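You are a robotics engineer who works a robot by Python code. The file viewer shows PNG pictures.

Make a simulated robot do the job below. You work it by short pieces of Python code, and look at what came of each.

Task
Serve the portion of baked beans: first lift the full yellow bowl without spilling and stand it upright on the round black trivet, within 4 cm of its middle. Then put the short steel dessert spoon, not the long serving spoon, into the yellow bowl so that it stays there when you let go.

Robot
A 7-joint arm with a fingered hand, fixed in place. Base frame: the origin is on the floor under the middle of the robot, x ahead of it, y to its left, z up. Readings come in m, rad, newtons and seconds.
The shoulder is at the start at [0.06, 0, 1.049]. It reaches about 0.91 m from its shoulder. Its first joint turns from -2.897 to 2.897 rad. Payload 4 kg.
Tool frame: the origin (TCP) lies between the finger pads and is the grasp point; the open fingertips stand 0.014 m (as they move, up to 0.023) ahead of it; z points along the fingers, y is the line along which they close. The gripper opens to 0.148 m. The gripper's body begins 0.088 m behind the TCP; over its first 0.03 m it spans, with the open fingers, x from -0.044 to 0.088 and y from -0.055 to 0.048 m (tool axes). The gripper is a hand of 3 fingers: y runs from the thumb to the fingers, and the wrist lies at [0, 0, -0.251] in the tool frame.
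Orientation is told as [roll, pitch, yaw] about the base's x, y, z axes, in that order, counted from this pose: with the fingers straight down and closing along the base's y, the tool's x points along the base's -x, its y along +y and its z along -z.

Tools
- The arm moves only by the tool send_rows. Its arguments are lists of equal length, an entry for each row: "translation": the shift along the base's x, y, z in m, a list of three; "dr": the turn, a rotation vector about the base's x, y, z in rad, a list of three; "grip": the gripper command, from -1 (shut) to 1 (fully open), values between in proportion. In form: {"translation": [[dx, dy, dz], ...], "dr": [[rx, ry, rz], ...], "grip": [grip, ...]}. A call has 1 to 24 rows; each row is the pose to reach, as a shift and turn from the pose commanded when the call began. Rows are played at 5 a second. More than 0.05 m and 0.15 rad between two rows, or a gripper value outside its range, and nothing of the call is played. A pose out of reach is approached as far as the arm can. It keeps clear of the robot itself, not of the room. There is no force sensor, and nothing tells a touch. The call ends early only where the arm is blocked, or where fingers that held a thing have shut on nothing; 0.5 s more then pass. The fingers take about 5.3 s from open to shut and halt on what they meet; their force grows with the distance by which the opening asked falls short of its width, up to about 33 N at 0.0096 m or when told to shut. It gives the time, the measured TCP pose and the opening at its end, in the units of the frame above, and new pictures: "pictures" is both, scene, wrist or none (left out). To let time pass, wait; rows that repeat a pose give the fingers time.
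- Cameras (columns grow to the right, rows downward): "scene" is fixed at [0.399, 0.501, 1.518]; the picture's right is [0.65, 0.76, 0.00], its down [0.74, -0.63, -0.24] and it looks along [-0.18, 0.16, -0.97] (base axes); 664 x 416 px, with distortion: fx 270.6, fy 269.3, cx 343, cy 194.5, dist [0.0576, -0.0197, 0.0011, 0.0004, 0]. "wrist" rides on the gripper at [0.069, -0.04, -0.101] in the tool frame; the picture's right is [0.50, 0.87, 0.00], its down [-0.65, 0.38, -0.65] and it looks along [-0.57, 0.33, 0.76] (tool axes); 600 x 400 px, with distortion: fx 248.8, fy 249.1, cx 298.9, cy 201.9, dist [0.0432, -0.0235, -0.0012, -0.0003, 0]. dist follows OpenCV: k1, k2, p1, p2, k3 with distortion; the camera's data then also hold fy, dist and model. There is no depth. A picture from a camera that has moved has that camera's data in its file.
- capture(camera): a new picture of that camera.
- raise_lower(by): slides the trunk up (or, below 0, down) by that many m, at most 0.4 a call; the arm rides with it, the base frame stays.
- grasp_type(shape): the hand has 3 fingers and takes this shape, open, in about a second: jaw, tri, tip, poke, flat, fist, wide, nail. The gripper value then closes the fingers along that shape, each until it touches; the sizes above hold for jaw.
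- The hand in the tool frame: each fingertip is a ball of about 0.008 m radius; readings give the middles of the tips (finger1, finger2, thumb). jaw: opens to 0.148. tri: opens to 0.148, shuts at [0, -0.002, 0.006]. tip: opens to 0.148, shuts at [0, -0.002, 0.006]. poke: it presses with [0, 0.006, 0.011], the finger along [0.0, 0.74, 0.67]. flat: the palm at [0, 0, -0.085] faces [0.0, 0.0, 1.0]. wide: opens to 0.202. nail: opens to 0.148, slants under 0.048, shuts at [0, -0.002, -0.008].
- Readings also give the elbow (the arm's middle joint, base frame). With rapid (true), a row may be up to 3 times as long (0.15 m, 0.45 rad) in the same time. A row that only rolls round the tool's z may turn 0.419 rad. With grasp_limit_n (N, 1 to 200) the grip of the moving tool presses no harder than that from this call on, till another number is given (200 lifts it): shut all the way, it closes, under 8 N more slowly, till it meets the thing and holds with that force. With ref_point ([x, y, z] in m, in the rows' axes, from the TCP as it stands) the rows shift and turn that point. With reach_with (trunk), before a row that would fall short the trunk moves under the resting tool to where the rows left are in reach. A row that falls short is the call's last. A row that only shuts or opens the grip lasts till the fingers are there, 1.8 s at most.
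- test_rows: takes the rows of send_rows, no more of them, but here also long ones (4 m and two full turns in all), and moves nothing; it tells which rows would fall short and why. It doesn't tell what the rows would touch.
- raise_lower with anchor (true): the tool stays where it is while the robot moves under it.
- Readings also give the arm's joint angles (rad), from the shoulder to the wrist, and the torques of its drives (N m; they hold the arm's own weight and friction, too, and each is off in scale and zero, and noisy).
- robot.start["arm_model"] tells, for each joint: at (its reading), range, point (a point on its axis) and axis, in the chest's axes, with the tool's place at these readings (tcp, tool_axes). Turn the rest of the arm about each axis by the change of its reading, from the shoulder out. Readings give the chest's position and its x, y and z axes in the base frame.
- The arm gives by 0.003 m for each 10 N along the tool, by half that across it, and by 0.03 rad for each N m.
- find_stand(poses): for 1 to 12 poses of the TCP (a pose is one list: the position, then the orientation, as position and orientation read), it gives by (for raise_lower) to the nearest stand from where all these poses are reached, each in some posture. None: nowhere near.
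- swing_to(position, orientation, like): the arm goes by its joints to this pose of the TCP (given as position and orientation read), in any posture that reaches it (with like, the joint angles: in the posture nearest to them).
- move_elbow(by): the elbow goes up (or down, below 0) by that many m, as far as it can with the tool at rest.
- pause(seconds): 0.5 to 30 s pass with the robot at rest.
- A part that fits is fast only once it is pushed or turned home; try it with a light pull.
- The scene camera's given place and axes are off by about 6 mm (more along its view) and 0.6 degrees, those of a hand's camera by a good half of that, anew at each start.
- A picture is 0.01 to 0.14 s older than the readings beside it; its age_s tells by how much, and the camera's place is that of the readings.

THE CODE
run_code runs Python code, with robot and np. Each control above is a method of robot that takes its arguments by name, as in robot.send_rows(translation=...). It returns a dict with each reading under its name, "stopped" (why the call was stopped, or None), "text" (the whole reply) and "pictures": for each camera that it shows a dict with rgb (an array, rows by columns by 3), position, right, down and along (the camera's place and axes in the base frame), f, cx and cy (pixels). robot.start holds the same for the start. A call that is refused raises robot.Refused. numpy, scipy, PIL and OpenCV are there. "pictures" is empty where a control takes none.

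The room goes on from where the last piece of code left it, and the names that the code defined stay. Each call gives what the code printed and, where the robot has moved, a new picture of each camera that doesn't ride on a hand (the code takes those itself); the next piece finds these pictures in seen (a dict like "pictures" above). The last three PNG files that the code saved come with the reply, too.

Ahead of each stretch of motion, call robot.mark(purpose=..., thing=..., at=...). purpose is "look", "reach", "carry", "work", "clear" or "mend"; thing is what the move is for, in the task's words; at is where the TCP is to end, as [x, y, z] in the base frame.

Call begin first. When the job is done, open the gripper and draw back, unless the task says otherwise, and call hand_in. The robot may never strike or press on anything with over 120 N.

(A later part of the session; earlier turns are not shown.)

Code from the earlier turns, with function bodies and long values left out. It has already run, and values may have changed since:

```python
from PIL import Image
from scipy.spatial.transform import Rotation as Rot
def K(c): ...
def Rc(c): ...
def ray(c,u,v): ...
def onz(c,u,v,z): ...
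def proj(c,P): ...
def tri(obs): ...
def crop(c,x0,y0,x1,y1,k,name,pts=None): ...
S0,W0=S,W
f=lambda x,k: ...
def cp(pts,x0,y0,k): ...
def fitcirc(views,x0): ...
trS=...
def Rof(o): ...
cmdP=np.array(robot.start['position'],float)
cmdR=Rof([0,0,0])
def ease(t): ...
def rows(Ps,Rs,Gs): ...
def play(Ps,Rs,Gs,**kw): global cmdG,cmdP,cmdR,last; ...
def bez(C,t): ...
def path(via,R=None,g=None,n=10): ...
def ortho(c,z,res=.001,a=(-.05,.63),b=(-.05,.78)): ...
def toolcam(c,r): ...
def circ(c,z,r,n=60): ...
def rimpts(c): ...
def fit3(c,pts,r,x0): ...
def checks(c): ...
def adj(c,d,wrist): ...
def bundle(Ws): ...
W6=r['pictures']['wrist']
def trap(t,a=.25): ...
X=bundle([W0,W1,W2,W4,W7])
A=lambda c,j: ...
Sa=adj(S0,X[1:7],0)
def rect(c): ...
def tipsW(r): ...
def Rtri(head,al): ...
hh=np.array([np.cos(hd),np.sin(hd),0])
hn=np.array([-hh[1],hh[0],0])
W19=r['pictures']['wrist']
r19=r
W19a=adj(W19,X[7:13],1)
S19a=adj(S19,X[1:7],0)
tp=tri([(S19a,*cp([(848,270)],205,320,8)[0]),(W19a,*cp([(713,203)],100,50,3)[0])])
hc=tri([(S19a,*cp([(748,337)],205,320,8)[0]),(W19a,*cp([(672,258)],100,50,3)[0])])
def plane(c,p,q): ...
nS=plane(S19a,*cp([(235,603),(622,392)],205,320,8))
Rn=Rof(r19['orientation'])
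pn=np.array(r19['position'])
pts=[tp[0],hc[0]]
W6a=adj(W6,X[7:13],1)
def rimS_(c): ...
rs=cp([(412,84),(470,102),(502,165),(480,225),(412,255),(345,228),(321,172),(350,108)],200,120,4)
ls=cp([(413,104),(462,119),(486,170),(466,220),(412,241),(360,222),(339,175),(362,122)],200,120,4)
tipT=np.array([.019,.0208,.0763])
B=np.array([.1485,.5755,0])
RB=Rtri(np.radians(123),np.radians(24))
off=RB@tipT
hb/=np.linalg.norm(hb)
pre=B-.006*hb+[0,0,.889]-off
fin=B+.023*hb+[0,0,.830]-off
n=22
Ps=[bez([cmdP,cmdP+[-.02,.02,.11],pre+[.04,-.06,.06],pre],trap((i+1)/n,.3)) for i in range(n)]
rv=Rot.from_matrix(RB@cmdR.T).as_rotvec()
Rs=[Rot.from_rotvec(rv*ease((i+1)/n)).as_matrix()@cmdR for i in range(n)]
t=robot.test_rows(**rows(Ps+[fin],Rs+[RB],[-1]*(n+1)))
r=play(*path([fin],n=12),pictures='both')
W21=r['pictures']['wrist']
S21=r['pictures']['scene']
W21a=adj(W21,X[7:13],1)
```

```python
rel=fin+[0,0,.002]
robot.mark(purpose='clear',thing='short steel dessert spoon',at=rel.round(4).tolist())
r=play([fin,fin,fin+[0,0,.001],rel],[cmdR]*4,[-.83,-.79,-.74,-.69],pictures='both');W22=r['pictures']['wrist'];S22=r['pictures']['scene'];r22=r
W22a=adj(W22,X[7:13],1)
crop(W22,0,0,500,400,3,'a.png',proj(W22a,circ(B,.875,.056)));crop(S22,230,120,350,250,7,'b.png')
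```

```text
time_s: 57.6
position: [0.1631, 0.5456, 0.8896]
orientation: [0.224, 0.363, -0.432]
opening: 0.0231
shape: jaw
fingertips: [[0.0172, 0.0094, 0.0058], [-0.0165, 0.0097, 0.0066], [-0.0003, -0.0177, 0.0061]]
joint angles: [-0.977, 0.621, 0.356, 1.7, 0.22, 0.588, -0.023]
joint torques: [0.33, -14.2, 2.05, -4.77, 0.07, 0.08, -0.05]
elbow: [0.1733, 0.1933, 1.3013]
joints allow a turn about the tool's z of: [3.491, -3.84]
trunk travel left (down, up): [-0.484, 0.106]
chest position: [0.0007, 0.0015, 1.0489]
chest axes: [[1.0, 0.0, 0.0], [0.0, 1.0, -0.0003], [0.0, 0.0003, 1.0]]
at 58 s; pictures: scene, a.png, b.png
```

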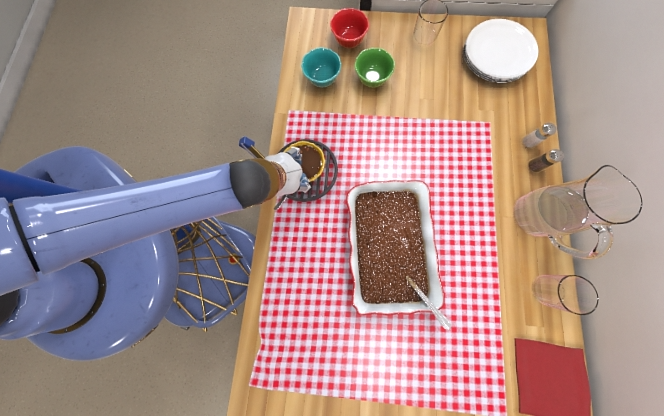

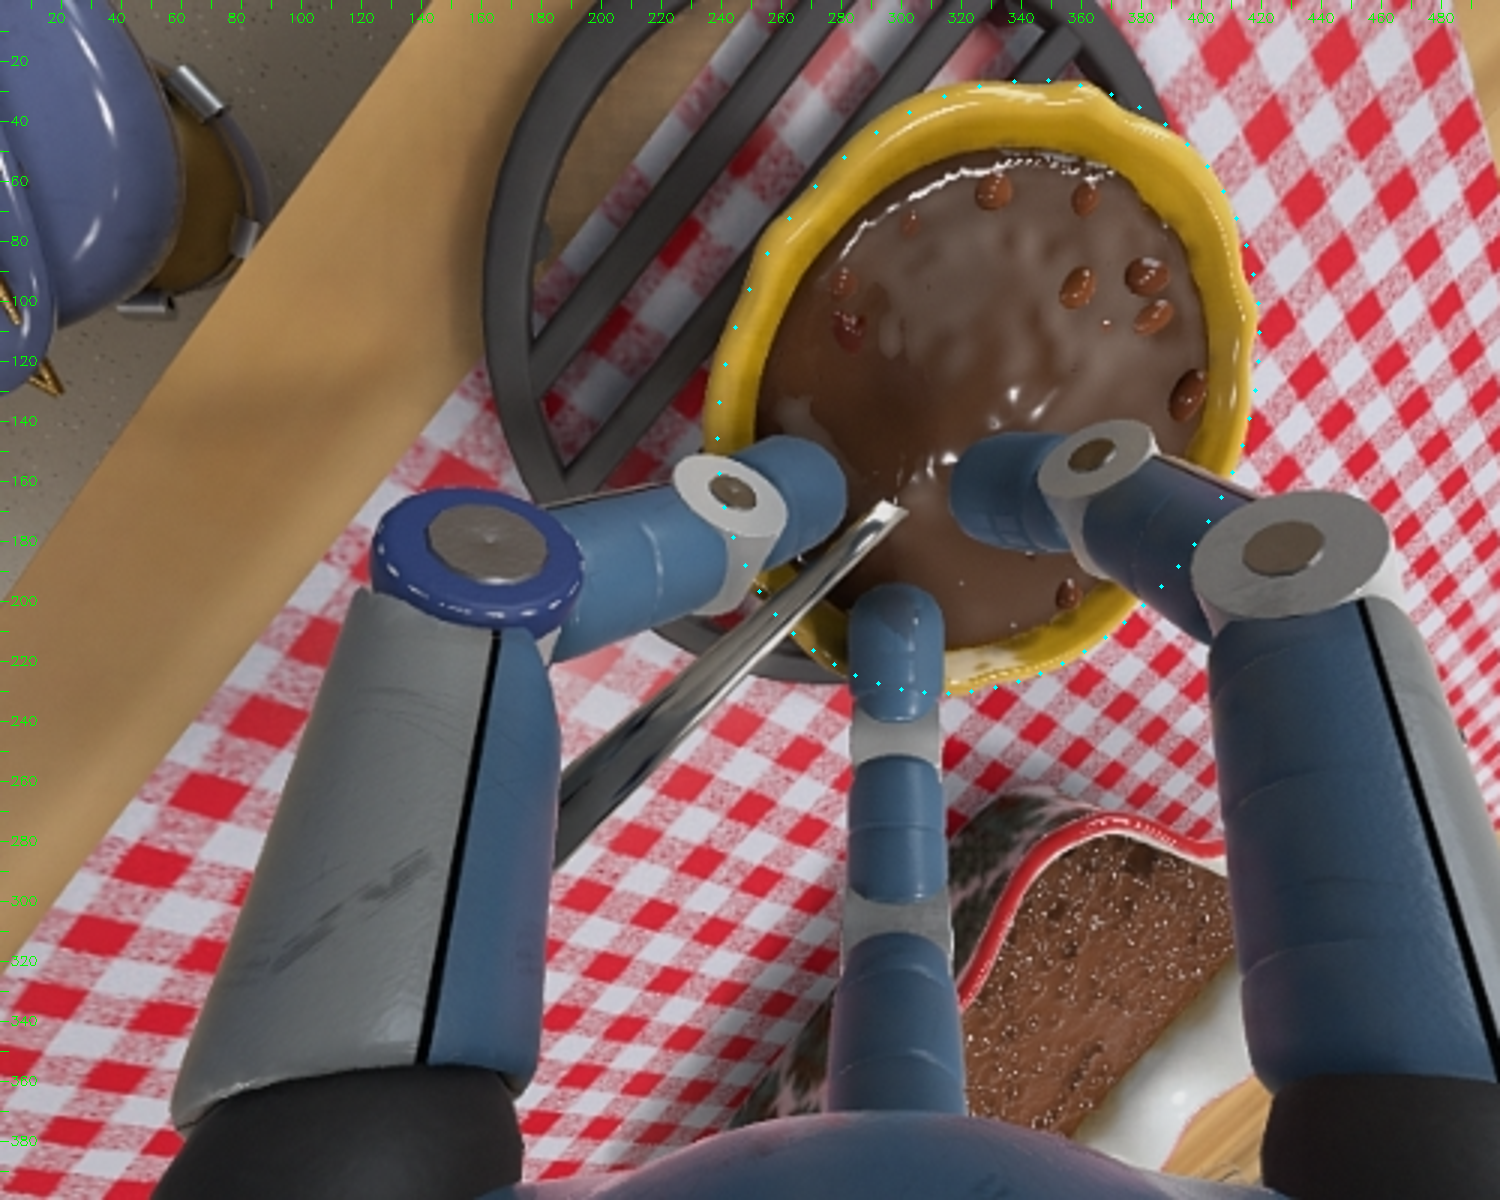

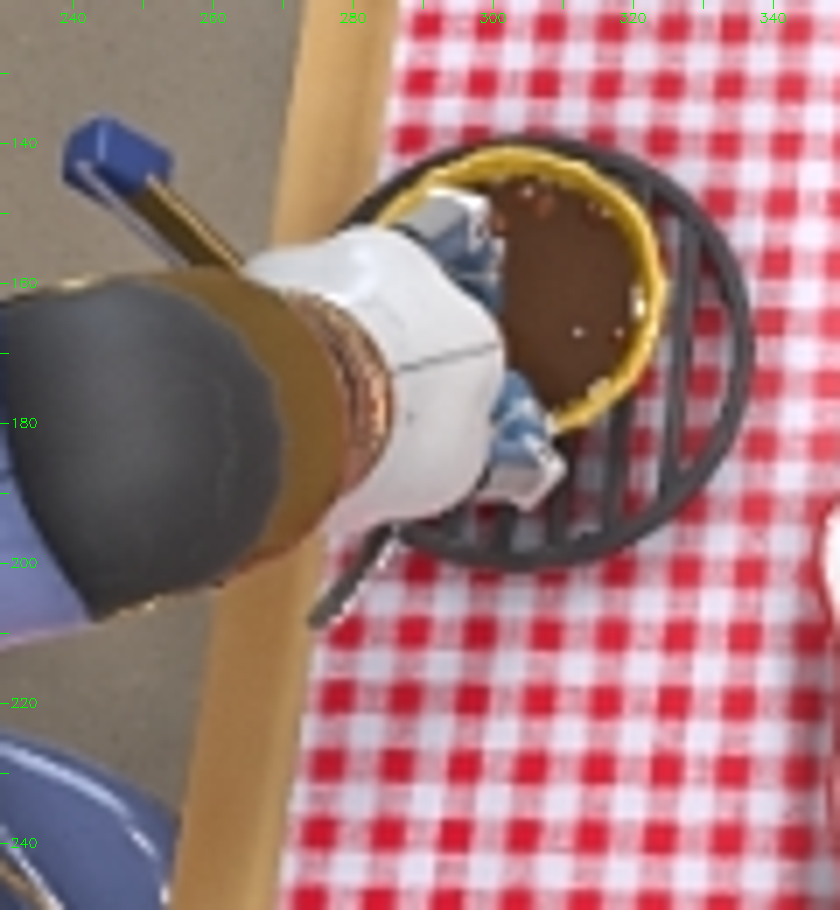

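```python
out=np.array([.11,.47,1.05])
robot.mark(purpose='clear',thing='short steel dessert spoon',at=out.tolist())
Ps,Rs,_=path([cmdP+[0,0,.08],cmdP+[0,0,.13],out],Rtri(np.radians(123),np.radians(15)),n=16)
Gs=[-.69+1.69*min(max((i-1)/14,0),1) for i in range(16)]
r=play(Ps,Rs,Gs,grasp_limit_n=200,pictures='both');W23=r['pictures']['wrist'];S23=r['pictures']['scene']
crop(W23,0,0,600,400,3,'a.png');crop(S23,220,0,664,416,3,'b.png')
d=np.abs(S23['rgb'].astype(int)-S0['rgb']).max(2).clip(0,127).astype('u1')*2
Image.fromarray(d).resize((1328,832)).save('c.png')
```

```text
time_s: 61.6
position: [0.1091, 0.4711, 1.0497]
orientation: [0.135, 0.223, -0.457]
opening: 0.1372
shape: jaw
fingertips: [[0.0703, 0.0402, 0.0066], [-0.0697, 0.0399, 0.0066], [-0.0004, -0.0814, 0.0064]]
joint angles: [-1.096, 0.227, 0.325, 1.707, 0.119, 1.026, 0.257]
joint torques: [0.27, -10.16, 0.5, -6.01, 0.05, 0.0, 0.04]
elbow: [0.1016, 0.1015, 1.3701]
joints allow a turn about the tool's z of: [2.793, -4.189]
trunk travel left (down, up): [-0.484, 0.106]
chest position: [0.0007, 0.0014, 1.0489]
chest axes: [[1.0, 0.0, 0.0], [0.0, 1.0, -0.0001], [0.0, 0.0001, 1.0]]
at 62 s; pictures: scene, a.png, b.png, c.png
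```

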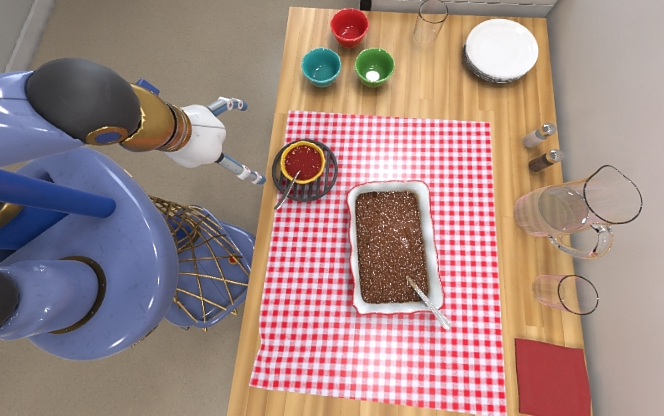

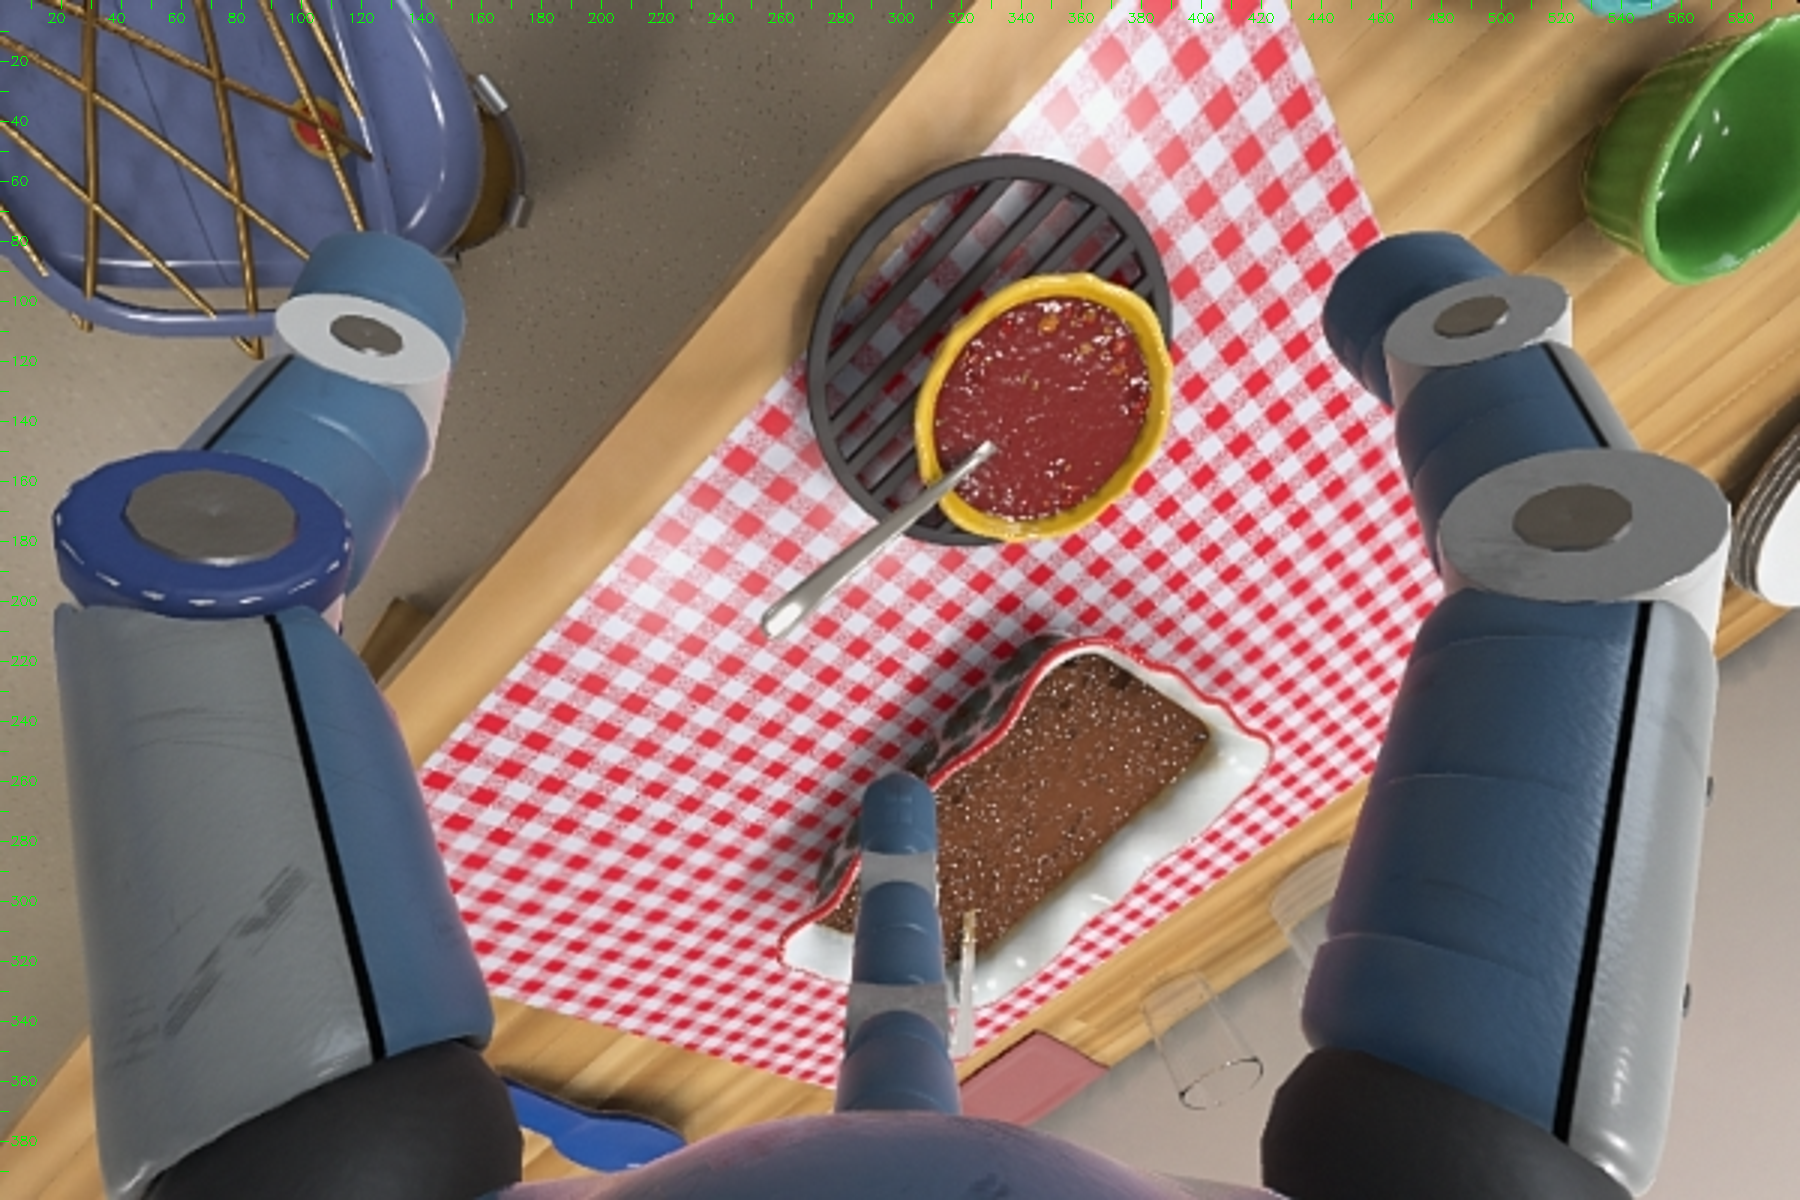

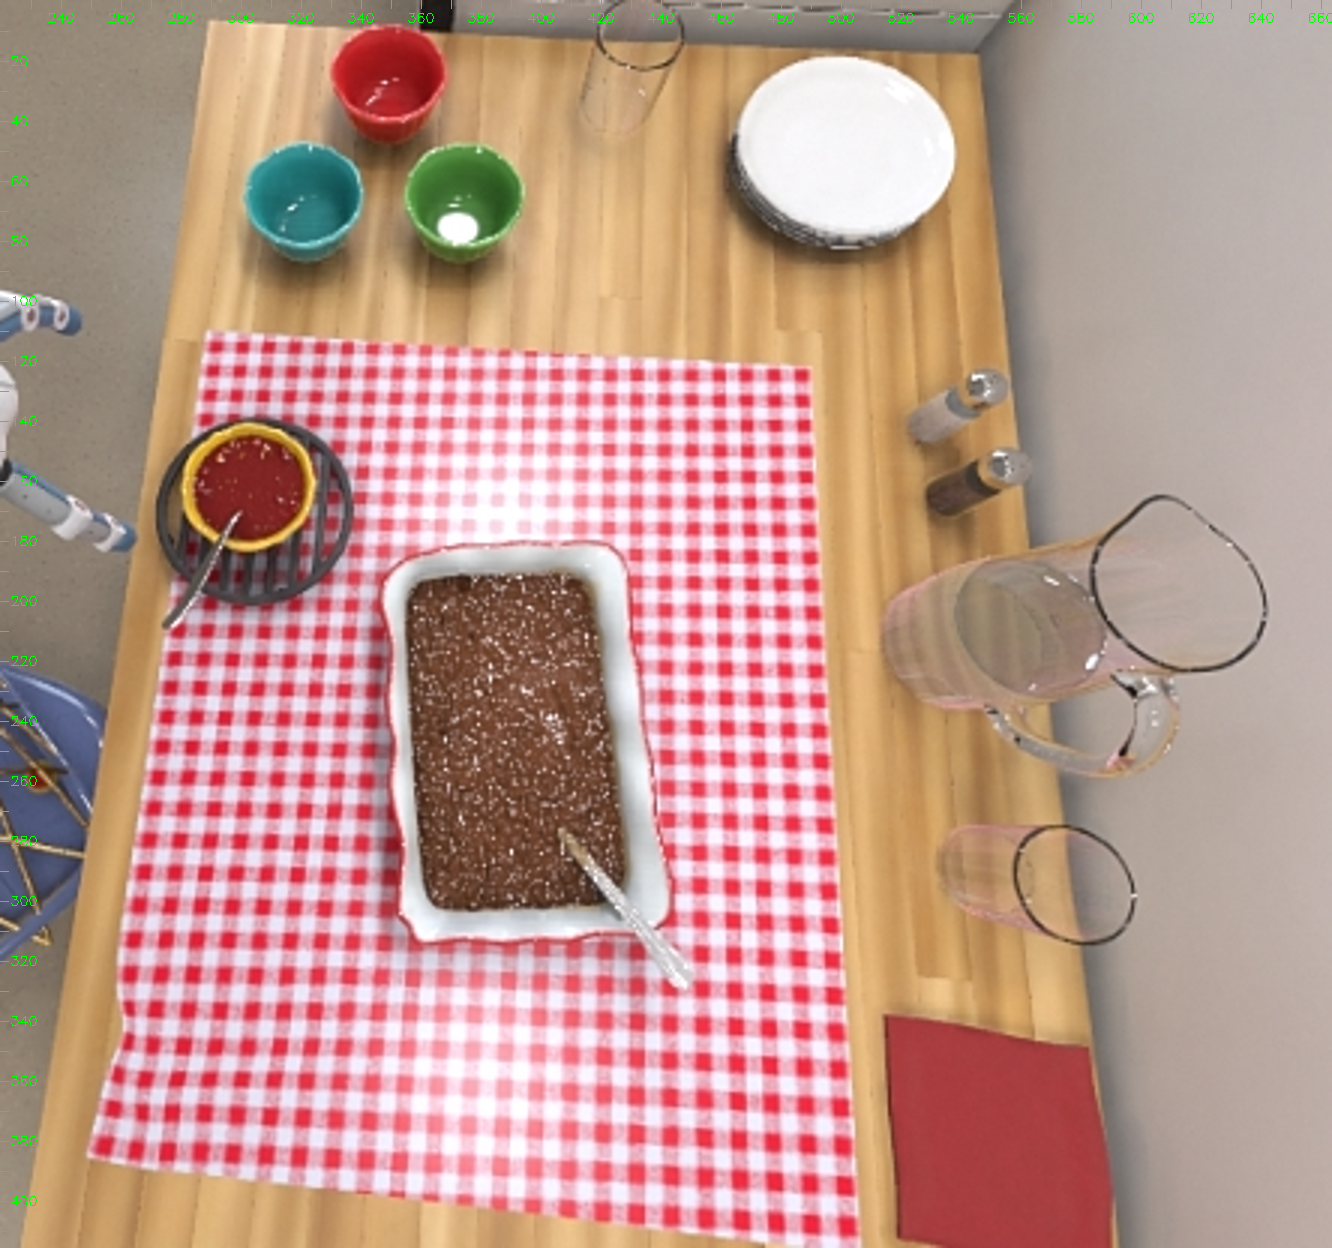

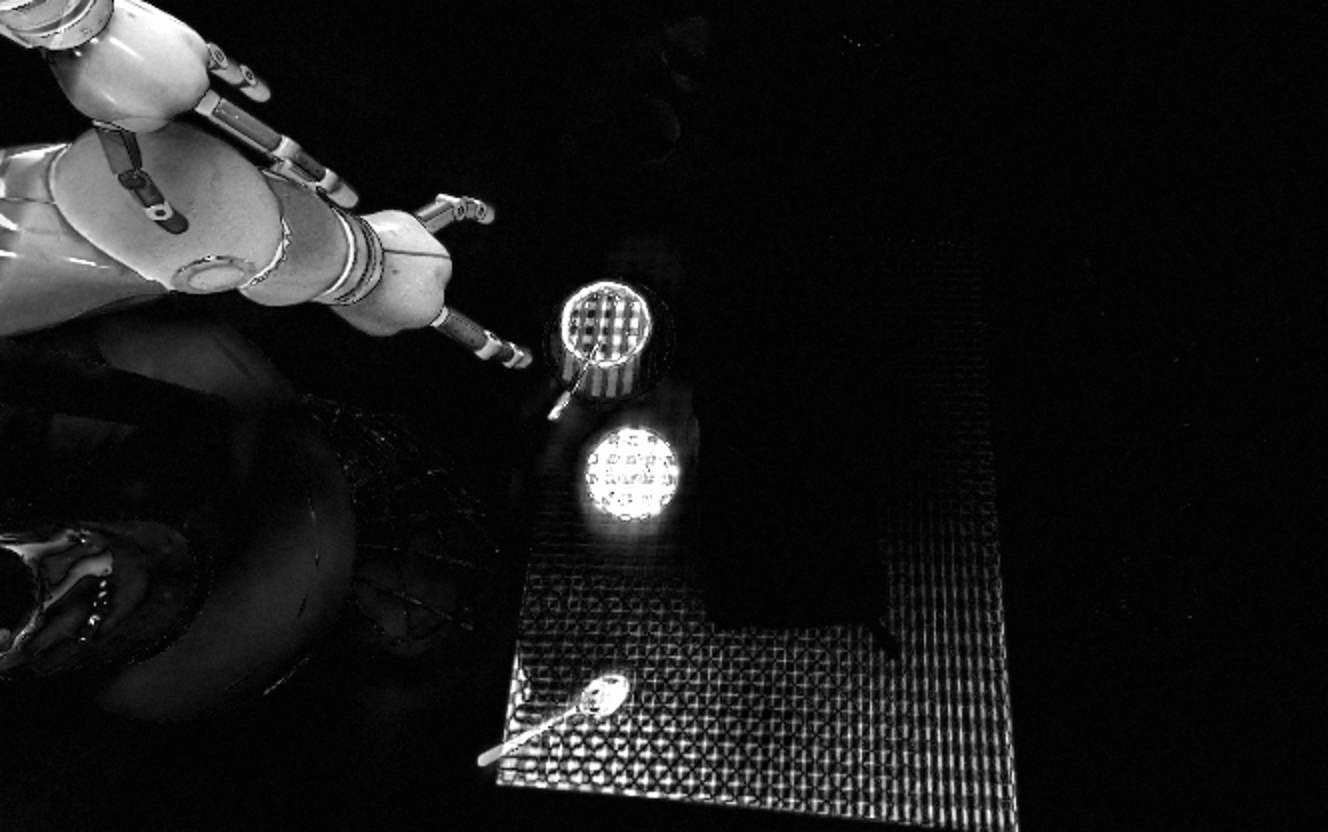

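```python
S24=robot.capture(camera='scene')['pictures']['scene'];q=robot.capture(camera='wrist');W24=q['pictures']['wrist'];W24a=adj(W24,X[7:13],1)
rw=cp([(1075,272),(1140,297),(1168,355),(1165,430),(1125,495),(1060,535),(990,537),(940,505),(916,430),(940,345),(1005,287)],0,0,3)
tw=cp([(1000,153),(1090,176),(1150,235),(910,190),(845,260),(808,360),(825,460),(875,518)],0,0,3)
b=fitcirc([(Sa,rs),(W24a,rw)],[.146,.575,.875,.055])[0];t=fitcirc([(Sa,trS),(W24a,tw)],[.146,.575,.817,.09])[0]
print(b,t,np.linalg.norm(b[:2]-t[:2]),q.get('opening'))
Image.fromarray(np.hstack([c['rgb'][40:230,230:410] for c in(W23,W24)])).resize((1440,760),Image.BICUBIC).save('e.png')
```

```text
[0.14909209 0.57528894 0.87508186 0.05670188] [0.14816359 0.57200745 0.81993871 0.08909573] 0.00341032445591173 None
at 62 s; pictures: e.png
```

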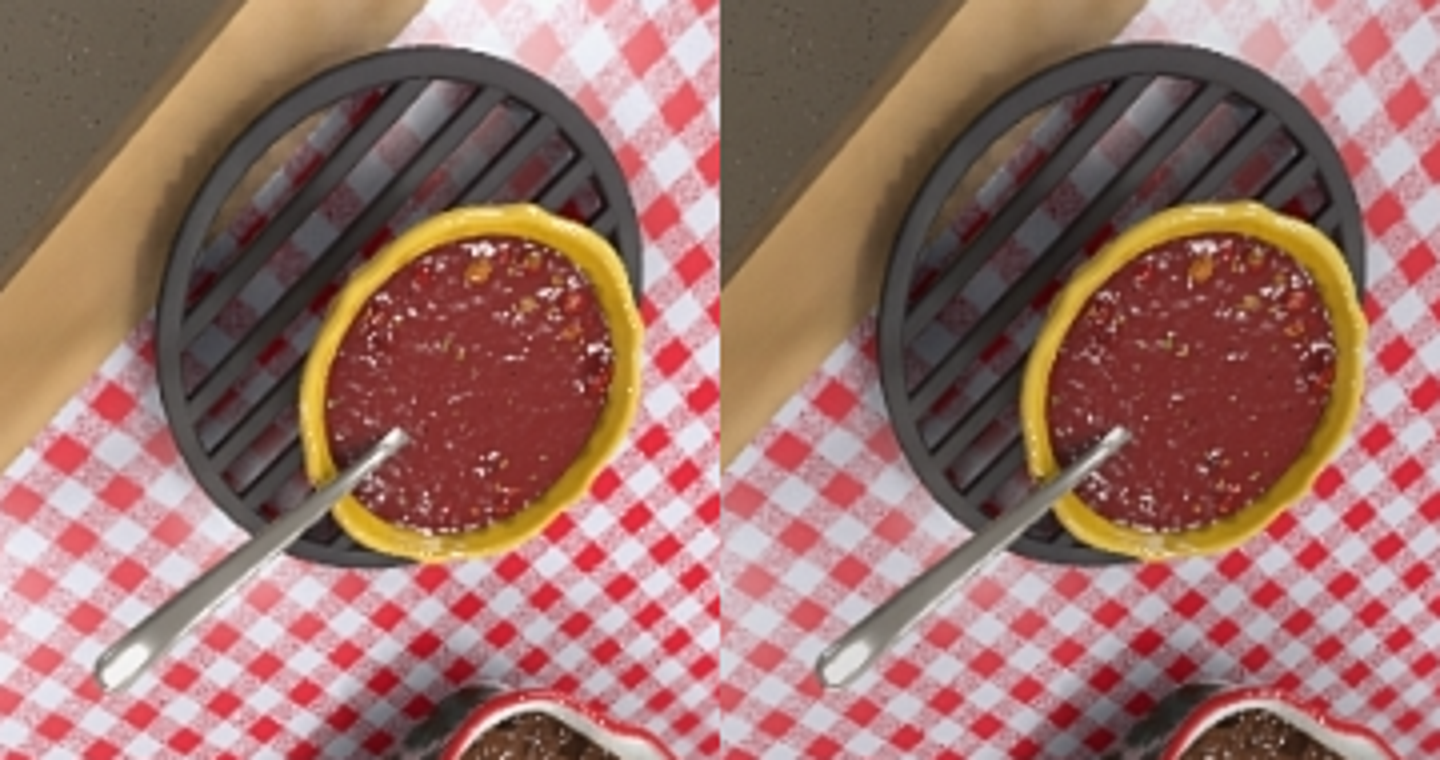

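Request:
hand_in()

```text
Handed in.
```

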